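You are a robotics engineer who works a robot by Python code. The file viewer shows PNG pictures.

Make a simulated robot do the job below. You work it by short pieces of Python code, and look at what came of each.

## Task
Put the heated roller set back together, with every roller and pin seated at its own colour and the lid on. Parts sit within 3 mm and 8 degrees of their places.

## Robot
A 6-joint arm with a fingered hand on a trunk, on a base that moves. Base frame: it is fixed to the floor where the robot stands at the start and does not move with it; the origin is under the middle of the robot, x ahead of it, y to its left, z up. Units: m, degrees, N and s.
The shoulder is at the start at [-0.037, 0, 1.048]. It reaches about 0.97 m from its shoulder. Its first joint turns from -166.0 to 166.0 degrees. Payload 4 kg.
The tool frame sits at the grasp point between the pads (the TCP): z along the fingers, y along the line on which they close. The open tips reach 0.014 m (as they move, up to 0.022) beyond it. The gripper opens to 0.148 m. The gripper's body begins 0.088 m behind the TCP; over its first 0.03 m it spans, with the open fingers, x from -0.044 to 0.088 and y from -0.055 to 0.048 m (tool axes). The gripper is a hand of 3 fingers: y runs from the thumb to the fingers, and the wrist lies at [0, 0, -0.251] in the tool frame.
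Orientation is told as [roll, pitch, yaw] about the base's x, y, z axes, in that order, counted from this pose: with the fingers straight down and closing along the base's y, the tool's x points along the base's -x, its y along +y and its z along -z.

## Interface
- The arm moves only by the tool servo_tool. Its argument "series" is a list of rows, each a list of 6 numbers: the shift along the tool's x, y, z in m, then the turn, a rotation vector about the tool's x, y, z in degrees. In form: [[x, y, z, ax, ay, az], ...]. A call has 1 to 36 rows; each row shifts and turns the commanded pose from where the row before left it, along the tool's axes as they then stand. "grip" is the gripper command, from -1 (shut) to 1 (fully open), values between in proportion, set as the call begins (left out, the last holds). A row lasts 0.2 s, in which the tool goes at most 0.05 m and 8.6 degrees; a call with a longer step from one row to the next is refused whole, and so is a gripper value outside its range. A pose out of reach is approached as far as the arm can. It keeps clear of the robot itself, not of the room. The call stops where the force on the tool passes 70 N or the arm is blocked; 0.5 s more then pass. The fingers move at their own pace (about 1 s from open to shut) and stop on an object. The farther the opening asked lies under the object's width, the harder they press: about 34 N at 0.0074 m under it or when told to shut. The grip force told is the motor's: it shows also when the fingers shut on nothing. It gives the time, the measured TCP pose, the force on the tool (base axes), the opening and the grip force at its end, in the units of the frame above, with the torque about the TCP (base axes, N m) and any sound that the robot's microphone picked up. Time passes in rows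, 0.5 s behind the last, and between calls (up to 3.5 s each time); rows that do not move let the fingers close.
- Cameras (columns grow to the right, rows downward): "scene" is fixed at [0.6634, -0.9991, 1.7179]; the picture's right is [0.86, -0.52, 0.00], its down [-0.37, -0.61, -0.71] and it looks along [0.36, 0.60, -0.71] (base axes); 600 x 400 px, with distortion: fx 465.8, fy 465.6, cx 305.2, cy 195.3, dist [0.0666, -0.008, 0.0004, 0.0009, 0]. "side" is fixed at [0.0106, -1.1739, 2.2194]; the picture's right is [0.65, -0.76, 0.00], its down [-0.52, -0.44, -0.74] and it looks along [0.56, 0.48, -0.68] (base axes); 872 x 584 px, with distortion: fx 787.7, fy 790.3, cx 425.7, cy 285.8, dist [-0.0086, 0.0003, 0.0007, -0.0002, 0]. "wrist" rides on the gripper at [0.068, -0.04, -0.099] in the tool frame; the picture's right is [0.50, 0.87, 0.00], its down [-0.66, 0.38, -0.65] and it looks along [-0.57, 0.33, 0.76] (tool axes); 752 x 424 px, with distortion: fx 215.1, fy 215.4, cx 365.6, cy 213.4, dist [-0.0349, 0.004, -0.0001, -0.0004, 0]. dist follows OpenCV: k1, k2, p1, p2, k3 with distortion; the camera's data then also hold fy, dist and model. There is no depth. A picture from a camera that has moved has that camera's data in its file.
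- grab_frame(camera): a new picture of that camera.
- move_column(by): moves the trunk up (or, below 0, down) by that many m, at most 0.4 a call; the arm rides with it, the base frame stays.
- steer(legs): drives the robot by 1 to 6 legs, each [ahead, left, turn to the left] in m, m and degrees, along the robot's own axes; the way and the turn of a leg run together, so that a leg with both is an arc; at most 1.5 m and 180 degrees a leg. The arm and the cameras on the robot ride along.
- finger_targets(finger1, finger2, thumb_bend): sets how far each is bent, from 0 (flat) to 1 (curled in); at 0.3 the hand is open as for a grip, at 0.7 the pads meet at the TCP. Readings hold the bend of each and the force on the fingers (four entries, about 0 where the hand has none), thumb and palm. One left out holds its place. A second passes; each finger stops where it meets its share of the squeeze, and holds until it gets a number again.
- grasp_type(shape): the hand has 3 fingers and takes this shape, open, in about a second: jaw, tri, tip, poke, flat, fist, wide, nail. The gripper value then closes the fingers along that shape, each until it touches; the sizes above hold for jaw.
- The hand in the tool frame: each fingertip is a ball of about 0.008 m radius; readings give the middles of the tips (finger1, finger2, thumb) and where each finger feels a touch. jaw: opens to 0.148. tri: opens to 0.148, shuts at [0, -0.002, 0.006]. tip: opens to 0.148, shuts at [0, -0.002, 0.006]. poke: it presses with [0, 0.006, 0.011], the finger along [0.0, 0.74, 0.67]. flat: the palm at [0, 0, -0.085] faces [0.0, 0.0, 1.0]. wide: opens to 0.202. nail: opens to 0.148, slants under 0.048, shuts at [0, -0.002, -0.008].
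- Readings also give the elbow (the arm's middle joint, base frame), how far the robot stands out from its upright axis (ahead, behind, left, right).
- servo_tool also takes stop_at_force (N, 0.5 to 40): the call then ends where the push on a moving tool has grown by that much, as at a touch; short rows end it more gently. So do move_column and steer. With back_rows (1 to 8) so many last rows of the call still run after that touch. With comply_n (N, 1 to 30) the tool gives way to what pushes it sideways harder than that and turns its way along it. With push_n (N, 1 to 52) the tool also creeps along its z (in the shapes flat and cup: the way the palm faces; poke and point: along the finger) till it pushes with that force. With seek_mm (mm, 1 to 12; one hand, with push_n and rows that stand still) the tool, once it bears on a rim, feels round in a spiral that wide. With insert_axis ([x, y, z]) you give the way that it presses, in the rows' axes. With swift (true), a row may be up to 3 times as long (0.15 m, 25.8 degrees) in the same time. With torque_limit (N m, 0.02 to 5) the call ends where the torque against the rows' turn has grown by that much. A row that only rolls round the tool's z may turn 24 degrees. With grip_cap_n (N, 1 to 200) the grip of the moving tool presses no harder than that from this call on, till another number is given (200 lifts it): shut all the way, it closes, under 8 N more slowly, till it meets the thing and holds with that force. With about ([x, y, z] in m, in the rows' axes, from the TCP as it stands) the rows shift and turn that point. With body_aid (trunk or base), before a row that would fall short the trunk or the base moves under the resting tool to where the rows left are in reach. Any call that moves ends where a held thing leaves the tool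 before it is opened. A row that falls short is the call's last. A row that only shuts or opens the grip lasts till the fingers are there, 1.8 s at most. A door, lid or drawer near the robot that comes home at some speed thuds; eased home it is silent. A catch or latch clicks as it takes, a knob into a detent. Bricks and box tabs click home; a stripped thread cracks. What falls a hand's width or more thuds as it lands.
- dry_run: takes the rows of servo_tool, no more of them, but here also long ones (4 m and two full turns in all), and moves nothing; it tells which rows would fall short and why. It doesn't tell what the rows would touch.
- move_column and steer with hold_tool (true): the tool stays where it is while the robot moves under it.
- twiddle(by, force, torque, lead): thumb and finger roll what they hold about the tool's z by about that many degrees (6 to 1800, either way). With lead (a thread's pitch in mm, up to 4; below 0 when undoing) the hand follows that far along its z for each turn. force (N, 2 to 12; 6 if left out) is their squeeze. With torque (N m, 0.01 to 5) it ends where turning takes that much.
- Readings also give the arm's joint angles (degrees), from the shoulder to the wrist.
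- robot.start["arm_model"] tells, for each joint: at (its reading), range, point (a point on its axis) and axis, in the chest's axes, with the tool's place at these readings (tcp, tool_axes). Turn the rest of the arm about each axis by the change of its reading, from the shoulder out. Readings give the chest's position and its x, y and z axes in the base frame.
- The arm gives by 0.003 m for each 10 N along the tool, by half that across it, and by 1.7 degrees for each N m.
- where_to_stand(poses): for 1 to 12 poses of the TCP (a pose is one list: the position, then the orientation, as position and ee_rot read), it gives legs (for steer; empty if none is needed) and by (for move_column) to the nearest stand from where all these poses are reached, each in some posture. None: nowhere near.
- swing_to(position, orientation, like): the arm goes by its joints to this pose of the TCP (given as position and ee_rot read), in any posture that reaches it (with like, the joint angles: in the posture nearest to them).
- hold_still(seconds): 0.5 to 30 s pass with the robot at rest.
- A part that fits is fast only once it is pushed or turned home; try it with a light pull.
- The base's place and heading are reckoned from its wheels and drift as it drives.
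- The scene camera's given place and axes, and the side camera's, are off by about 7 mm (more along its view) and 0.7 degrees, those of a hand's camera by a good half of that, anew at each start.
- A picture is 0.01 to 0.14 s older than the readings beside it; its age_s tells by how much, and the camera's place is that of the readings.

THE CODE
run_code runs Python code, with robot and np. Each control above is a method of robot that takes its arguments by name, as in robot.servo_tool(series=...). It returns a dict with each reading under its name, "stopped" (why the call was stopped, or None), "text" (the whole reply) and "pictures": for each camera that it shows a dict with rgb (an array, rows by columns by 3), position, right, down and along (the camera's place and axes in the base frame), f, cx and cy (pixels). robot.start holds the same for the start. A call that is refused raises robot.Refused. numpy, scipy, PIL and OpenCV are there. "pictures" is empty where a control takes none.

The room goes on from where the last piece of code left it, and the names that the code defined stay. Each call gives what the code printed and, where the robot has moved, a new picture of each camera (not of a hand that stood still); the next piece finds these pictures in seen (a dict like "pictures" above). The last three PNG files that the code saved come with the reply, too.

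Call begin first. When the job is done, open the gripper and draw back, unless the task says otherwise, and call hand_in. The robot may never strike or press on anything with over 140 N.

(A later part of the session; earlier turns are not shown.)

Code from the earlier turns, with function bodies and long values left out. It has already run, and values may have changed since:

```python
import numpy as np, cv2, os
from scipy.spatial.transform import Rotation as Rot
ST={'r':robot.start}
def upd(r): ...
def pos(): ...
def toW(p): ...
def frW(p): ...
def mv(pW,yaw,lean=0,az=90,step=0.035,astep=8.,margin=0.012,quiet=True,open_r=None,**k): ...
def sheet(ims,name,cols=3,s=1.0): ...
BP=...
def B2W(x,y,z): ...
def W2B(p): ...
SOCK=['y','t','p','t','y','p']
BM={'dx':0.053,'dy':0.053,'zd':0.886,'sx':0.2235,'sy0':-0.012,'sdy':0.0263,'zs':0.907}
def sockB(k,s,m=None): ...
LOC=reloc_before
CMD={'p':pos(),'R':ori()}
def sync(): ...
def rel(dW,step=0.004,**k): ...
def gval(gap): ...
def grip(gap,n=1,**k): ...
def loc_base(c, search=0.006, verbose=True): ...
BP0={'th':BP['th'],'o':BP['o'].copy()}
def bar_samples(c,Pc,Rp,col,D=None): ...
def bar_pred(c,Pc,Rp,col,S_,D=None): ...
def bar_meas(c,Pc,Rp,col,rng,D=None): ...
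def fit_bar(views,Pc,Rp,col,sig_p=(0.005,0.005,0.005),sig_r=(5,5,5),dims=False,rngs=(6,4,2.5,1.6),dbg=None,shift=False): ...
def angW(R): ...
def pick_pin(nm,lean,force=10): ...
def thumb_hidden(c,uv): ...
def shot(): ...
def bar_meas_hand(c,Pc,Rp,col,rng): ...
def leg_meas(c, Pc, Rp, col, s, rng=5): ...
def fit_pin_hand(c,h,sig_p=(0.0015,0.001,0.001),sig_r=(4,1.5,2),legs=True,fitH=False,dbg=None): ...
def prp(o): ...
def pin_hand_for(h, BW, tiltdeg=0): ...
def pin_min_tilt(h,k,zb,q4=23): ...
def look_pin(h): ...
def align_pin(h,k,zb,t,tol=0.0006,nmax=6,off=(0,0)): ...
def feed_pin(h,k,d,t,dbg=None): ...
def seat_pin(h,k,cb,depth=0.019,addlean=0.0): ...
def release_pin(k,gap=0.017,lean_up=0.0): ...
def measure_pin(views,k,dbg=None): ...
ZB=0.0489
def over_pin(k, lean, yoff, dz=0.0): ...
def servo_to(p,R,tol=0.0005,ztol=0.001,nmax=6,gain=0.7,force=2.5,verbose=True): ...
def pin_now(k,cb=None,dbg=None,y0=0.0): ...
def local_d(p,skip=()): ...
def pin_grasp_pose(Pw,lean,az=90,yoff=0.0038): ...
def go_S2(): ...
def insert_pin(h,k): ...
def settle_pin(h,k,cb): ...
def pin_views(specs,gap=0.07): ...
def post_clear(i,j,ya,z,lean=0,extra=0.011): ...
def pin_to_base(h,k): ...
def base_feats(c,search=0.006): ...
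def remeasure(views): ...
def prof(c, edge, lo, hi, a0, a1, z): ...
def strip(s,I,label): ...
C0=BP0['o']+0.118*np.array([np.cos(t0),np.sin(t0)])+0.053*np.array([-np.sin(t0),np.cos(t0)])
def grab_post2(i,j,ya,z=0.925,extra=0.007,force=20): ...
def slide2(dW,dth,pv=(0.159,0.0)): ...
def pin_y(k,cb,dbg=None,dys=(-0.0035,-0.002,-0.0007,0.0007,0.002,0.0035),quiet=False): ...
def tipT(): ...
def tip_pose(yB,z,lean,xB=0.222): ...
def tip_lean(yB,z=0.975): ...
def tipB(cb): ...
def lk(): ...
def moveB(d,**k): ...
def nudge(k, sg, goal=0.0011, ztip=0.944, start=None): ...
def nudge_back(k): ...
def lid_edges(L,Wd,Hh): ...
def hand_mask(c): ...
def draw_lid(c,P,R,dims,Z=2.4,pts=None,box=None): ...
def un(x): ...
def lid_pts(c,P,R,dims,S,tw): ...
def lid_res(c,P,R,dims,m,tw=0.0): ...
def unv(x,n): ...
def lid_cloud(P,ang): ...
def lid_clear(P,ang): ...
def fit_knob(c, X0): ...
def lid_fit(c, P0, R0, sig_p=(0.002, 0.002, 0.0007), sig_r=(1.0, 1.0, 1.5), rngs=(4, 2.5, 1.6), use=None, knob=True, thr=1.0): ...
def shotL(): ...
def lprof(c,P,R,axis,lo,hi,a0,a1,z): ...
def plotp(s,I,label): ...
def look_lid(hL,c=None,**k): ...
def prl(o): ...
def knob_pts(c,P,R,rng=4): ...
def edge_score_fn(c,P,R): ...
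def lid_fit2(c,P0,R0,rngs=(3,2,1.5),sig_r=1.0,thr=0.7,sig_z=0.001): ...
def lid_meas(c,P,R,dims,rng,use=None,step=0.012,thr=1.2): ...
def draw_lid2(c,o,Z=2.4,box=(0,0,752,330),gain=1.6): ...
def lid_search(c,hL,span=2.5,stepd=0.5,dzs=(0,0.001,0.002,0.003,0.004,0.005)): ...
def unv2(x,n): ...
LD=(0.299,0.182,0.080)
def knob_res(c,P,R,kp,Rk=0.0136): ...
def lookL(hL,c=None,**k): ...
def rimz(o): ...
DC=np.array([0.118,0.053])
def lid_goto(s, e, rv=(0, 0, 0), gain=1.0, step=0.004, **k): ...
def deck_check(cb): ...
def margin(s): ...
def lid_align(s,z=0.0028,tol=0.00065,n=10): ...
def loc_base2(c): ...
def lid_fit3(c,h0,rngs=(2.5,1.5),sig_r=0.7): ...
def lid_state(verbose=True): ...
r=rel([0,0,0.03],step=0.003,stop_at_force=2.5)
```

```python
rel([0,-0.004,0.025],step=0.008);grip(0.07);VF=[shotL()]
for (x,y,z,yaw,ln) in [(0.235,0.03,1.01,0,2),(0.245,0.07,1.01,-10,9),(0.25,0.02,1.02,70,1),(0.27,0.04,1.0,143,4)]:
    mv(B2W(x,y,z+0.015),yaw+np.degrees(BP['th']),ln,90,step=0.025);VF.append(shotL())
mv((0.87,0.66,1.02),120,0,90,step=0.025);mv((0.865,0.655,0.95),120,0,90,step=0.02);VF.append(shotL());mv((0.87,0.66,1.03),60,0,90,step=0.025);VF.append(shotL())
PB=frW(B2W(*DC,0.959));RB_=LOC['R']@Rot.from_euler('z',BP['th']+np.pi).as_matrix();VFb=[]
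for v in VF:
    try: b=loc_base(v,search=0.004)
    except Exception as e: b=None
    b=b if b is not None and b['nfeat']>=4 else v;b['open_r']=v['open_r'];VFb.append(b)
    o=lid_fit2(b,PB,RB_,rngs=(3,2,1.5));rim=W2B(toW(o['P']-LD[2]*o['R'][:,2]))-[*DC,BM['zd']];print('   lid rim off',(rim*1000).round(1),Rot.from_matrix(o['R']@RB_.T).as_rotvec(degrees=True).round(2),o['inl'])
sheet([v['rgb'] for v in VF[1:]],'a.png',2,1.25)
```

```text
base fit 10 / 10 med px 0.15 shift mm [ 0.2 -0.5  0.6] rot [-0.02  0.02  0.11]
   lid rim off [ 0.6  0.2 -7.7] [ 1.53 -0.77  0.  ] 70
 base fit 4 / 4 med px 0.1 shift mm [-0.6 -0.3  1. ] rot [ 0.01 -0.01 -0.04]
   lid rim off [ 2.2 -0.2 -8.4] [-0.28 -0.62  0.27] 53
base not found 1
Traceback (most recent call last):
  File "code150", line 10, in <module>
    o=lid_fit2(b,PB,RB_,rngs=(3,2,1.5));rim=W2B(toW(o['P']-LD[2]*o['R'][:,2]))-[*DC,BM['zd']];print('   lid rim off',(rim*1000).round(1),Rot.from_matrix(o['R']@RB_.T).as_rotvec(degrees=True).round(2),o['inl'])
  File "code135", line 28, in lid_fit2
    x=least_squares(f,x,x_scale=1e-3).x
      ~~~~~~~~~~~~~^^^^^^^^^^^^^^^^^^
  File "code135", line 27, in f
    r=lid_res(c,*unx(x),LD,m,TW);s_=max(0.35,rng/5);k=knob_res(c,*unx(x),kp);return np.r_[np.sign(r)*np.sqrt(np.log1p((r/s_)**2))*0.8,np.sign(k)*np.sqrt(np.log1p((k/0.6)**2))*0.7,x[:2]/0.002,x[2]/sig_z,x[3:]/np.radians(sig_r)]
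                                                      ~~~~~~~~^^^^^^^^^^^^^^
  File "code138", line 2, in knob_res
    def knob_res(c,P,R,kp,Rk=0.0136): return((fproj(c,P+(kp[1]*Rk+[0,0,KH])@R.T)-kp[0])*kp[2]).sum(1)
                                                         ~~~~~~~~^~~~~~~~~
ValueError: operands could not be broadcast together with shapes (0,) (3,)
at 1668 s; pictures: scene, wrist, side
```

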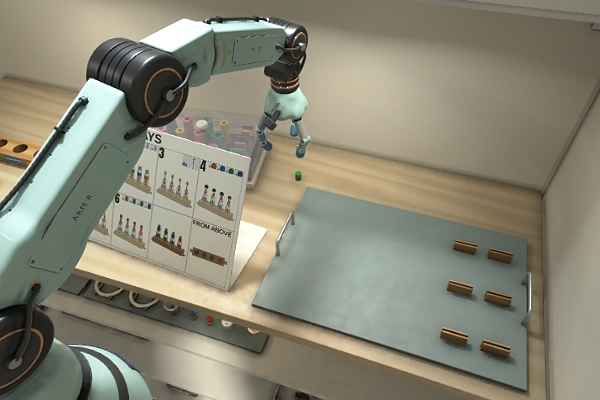

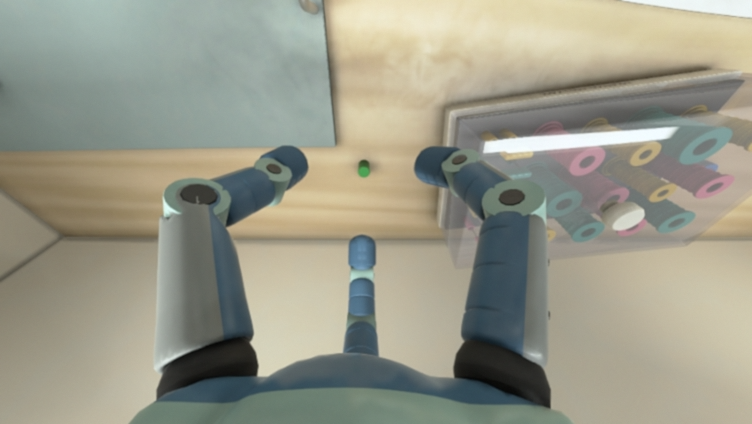

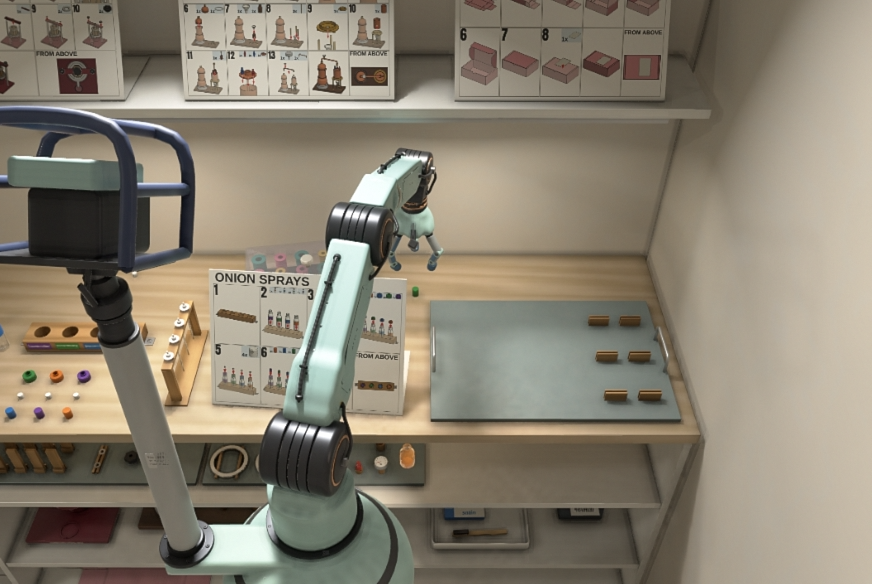

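```python
def dehaze(v):
    d={k:x for k,x in v.items() if k in('position','right','down','along','f','cx','cy','fy','dist','model','tp','tR','open_r') or not isinstance(x,(list,np.ndarray))}
    I=v['rgb'].astype(np.float32);g=I.mean(2,keepdims=True);d['rgb']=np.clip((g-70)*1.25+(I-g)*2.0,0,255).astype(np.uint8);return d
VFb=[];D_=[]
for n,v in enumerate(VF):
    b=loc_base(dehaze(v),search=0.004,verbose=False);ok=b is not None and b['nfeat']>=4;b=b if ok else dehaze(v);VFb.append(b)
    b2=dict(b);b2['rgb']=v['rgb'];b2['open_r']=v['open_r'];b2.pop('sm',None)
    o=lid_fit3(b2,{'Pt':b2['tR'].T@(PB-b2['tp']),'Rt':b2['tR'].T@RB_},sig_r=0.3);rim=W2B(toW(o['P']-LD[2]*o['R'][:,2]))-[*DC,BM['zd']]
    print('view',n,'base fit',ok and b['nfeat'],'lid rim off',(rim*1000).round(1),Rot.from_matrix(o['R']@RB_.T).as_rotvec(degrees=True).round(2),o['inl'])
    if n in(1,2,4):
        for k in range(6):
            try: pin_y(k,b,D_ if n==2 else None)
            except Exception as e: print('  pin',k,'n/a')
sheet([v['rgb'] for v in VF[1:]],'a.png',2,1.25);sheet(D_,'b.png',3,0.7)
```

```text
view 0 base fit 13 lid rim off [ 0.4 -1.4 -7.5] [ 0.26 -0.26  0.11] 58
view 1 base fit 7 lid rim off [ 1.8 -1.2 -7.6] [-0.09 -0.01 -0.12] 44
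  pin 0 n/a
  pin 1 n/a
  pin 2 n/a
  pin 3 n/a
  pin 4 n/a
  pin 5 n/a
view 2 base fit 7 lid rim off [ 2.  -0.8 -7.6] [-0.33 -0.26 -0.  ] 30
  pin 0 n/a
  pin 1 n/a
  pin 2 n/a
  pin 3 n/a
  pin 4 n/a
  pin 5 n/a
view 3 base fit 6 lid rim off [ 1.6 -2.  -7.7] [ 0.04  0.01 -0.2 ] 75
view 4 base fit 8 lid rim off [ 1.5 -1.7 -8.1] [-0.39  0.25  0.15] 44
  pin 0 n/a
  pin 1 n/a
  pin 2 n/a
  pin 3 n/a
  pin 4 n/a
  pin 5 n/a
view 5 base fit False lid rim off [-0.1 -1.  -7.8] [ 0.19  0.14 -0.27] 8
view 6 base fit 8 lid rim off [ 0.4 -1.5 -7.8] [-0.14 -0.09  0.13] 42
Traceback (most recent call last):
  File "code151", line 14, in <module>
    sheet([v['rgb'] for v in VF[1:]],'a.png',2,1.25);sheet(D_,'b.png',3,0.7)
                                                     ~~~~~^^^^^^^^^^^^^^^^^^
  File "code19", line 95, in sheet
    h=max(i.shape[0] for i in ims);w=max(i.shape[1] for i in ims);rows=(len(ims)+cols-1)//cols
ValueError: max() iterable argument is empty
at 1668 s; pictures: a.png
```

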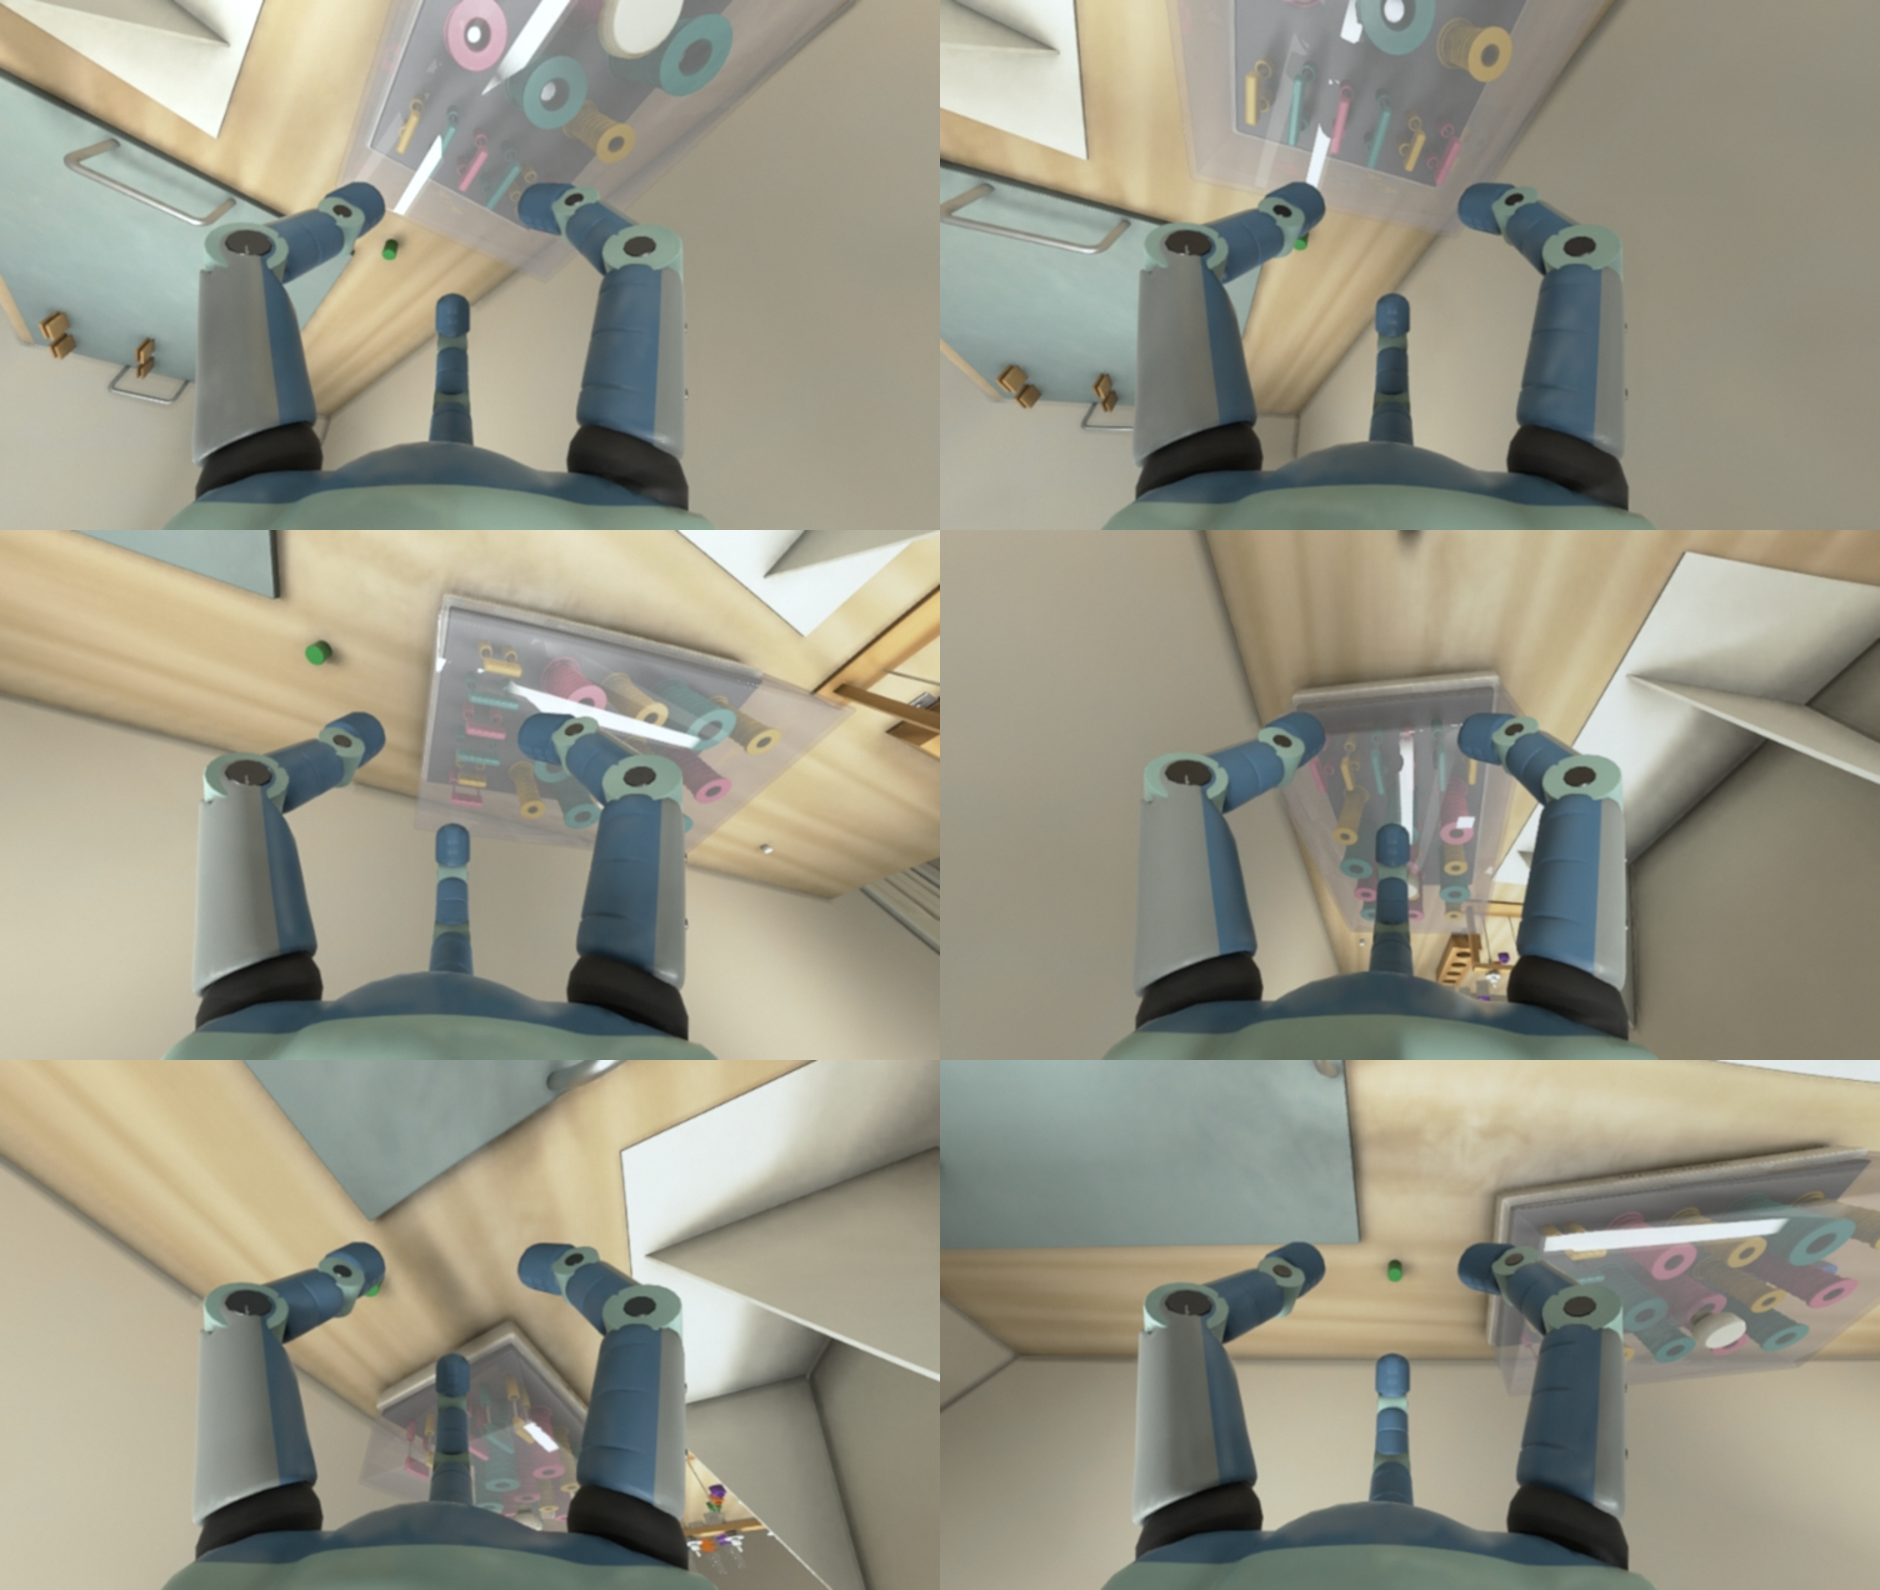

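```python
def dehaze2(b,v):
    d=dict(b)
    for k in list(d):
        if k not in VF[0] and k not in('tp','tR','nfeat','dtp','drot','feats'): d.pop(k)
    for k in('sm','hm'): d.pop(k,None)
    I=v['rgb'].astype(np.float32);g=I.mean(2,keepdims=True);ch=I-g;ch-=np.array([1.5,-2.0,1.0]);d['rgb']=np.clip((g-95)*1.6+ch*3.2,0,255).astype(np.uint8);return d
print(VF[2].keys())
W_=[dehaze2(VFb[n],VF[n]) for n in(1,2,3)];D_=[];Rp=LOC['R']@Rot.from_euler('z',BP['th']).as_matrix()
for k in range(6):
    res=[]
    for dy in(-0.003,-0.001,0.001,0.003):
        try: res.append(fit_bar(W_[:2] if k!=1 else W_[1:2],frW(B2W(sockB(k,0)[0],sockB(k,0)[1]+dy,BM['zd']+ZB)),Rp,SOCK[k],sig_p=(0.001,0.003,0.0002),sig_r=(2,0.5,1),rngs=(3,2,1.6)))
        except Exception as e: pass
    if not res: print(k,'n/a');continue
    o=max(res,key=lambda o:o['inl']);print(k,SOCK[k],((W2B(toW(o['P']))-[*sockB(k,0)[:2],BM['zd']])*1000).round(1),o['n'],o['inl'])
    fit_bar(W_[1:2],o['P'],o['R'],SOCK[k],sig_p=(1e-5,)*3,sig_r=(0.01,)*3,rngs=(1.6,),dbg=D_)
sheet([d[130:500,170:530] for d in D_],'b.png',3,1.3)
```

```text
dict_keys(['position', 'right', 'down', 'along', 'f', 'cx', 'cy', 'fy', 'dist', 'model', 'age_s', 'rgb', 'tp', 'tR', 'q', 'raw', 'LOC', 'tips', 'open_r', 'sm', 'hm'])
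0 y [-0.1  1.1 49.3] [67, 55] 111
1 t [ 0.2 -2.  48.9] [91] 89
2 p [ 0.2 -1.3 49.1] [61, 90] 124
3 t [-0.  -1.5 48.8] [67, 84] 137
4 y [ 0.2 -2.  48.9] [0, 51] 47
5 p [ 0.1 -2.  48.9] [4, 78] 70
at 1668 s; pictures: b.png
```

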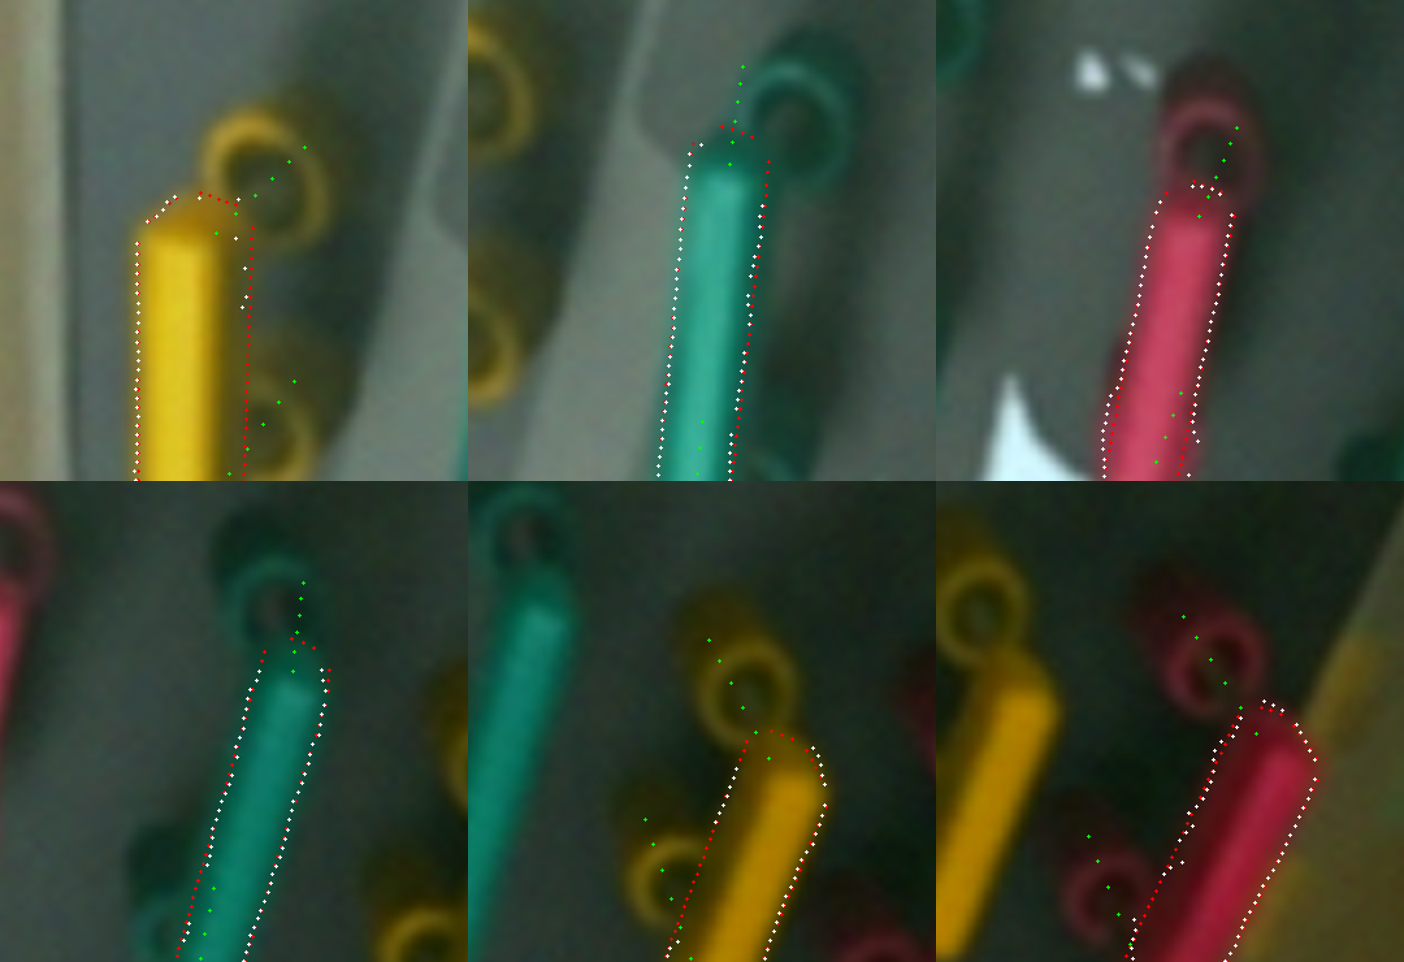

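```python
mv((0.96,0.655,1.04),20,0,90);mv((1.05,0.55,1.06),0,0,90);grip(0.148,n=4);mv((1.08,0.36,1.14),0,0,90)
print(toW(pos()),ST['r']['finger_gap'])
T=[]
for cam in('scene','side'):
    a=robot.start['pictures'][cam]['rgb'];b=robot.grab_frame(camera=cam)['pictures'][cam]['rgb']
    k=900/a.shape[1];T+=[cv2.resize(a,None,fx=k,fy=k,interpolation=cv2.INTER_CUBIC),cv2.resize(b,None,fx=k,fy=k,interpolation=cv2.INTER_CUBIC)]
sheet(T,'a.png',2)
print('base centre moved mm',((B2W(0.118,0.053,0)[:2]-C0)*1000).round(1),'turned',round(np.degrees(BP['th']-BP0['th']),1))
```

```text
[1.0811 0.3611 1.141 ] 0.1481
base centre moved mm [  4.  -20.7] turned -5.7
at 1676 s; pictures: scene, wrist, side, a.png
```

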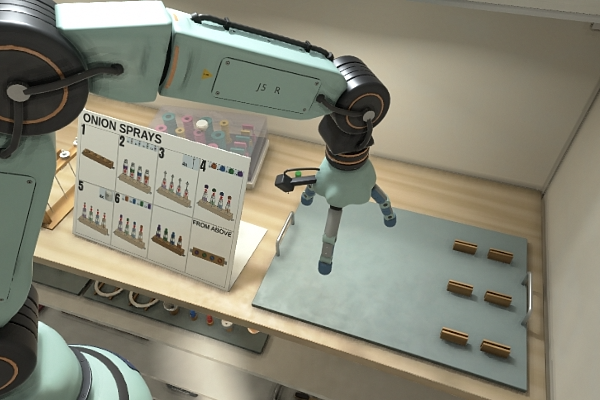

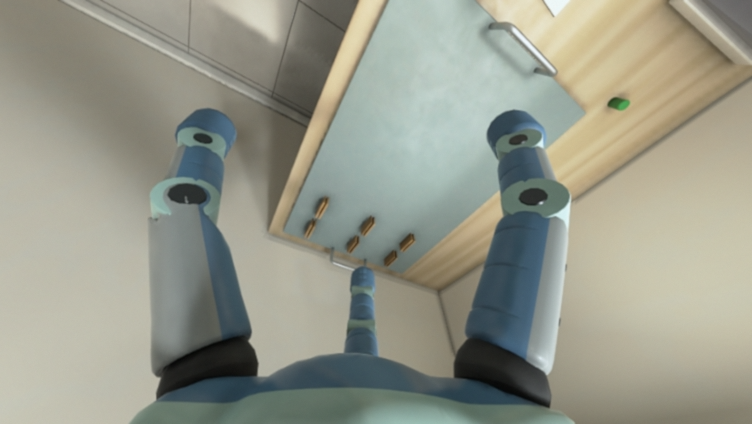

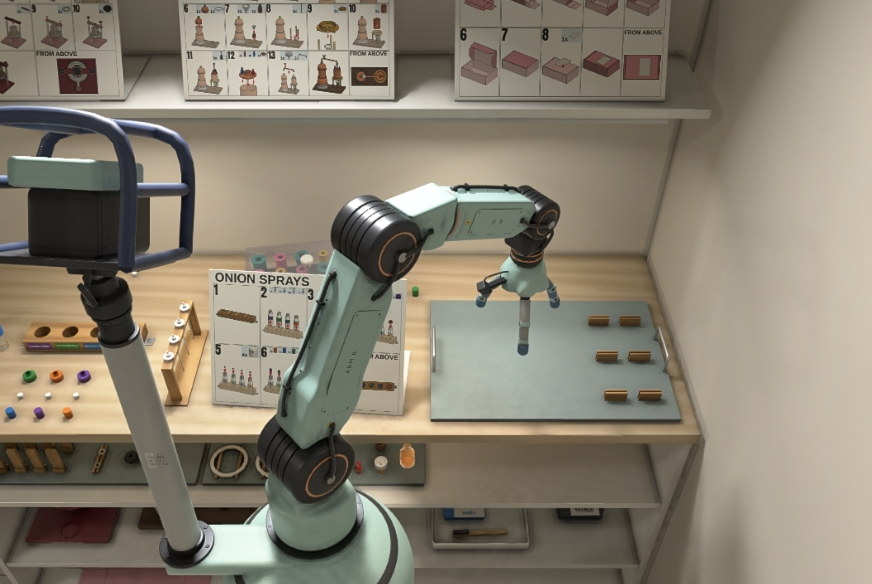

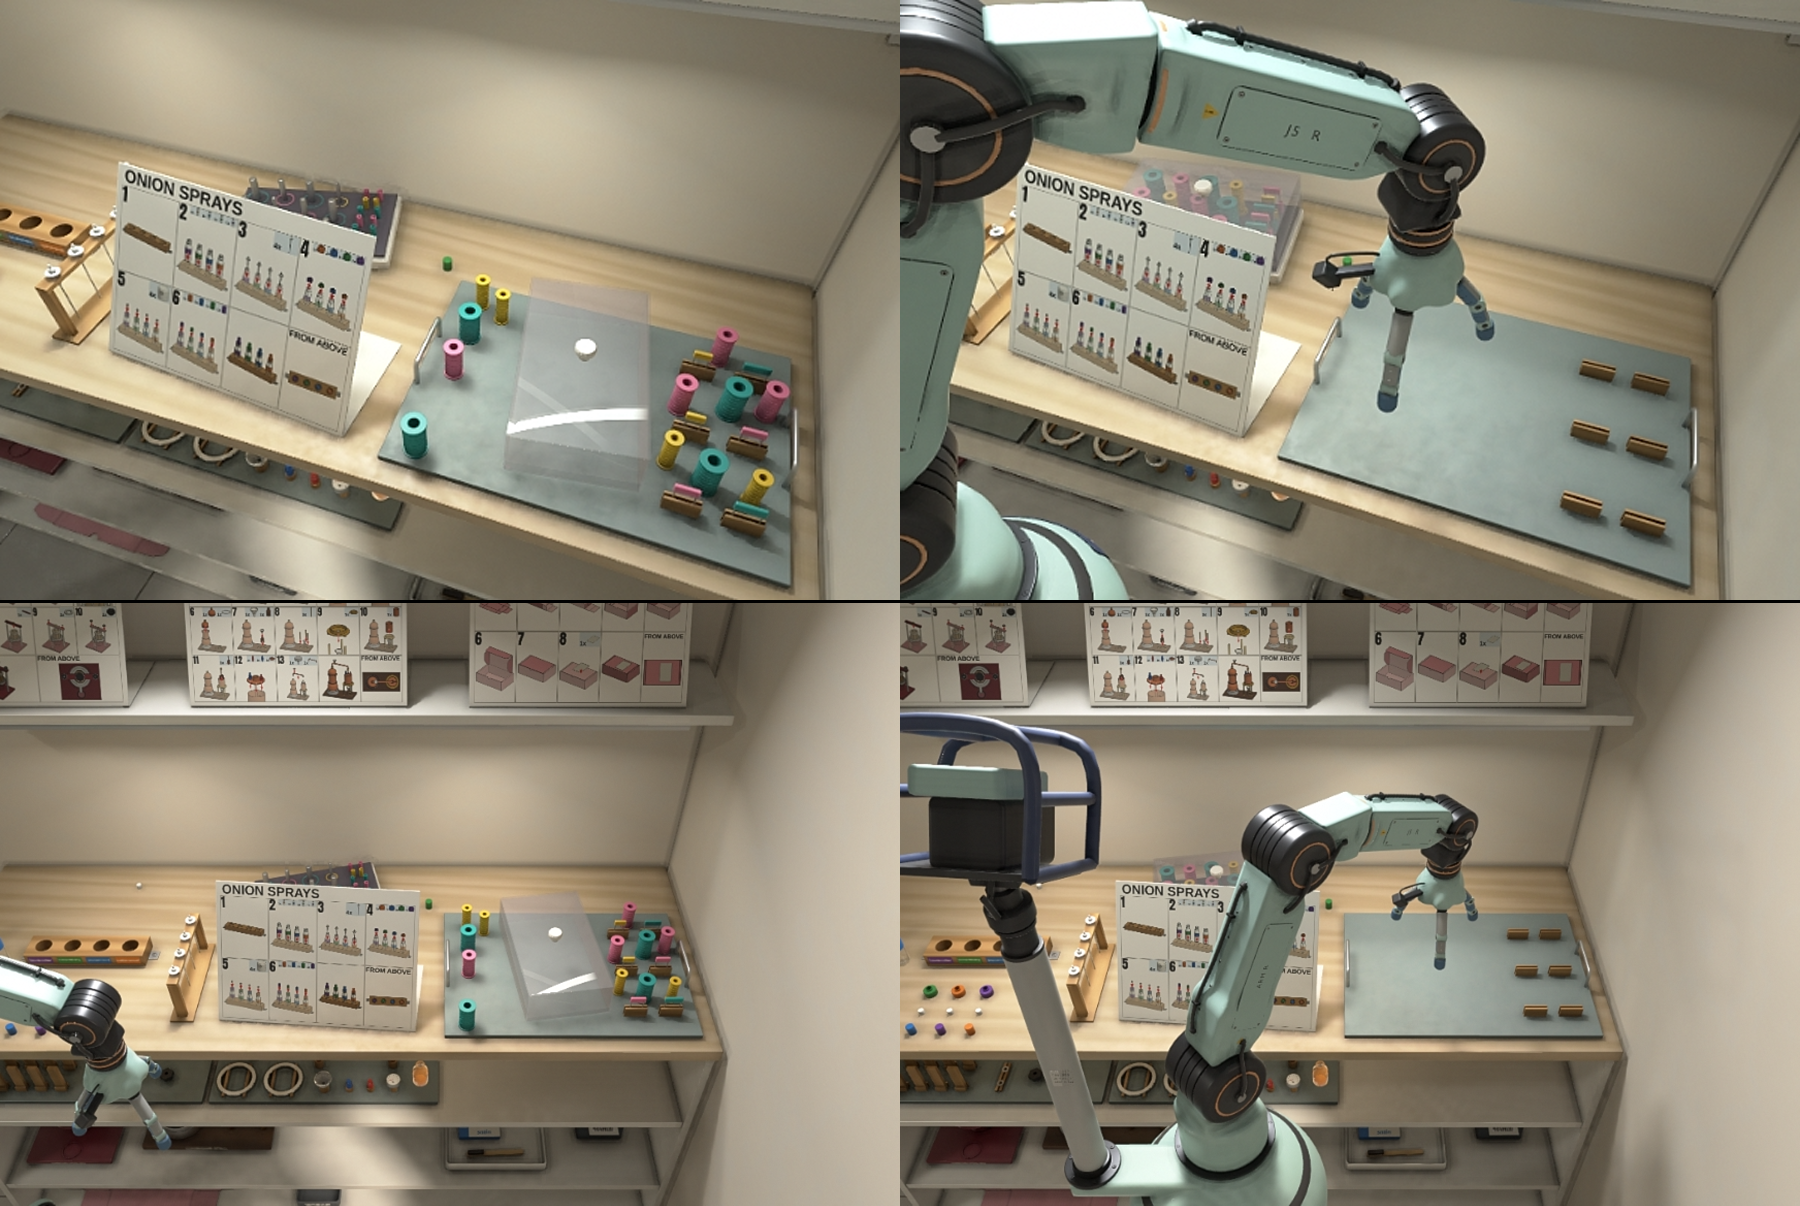

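Request:
hand_in()

```text
Handed in.
```

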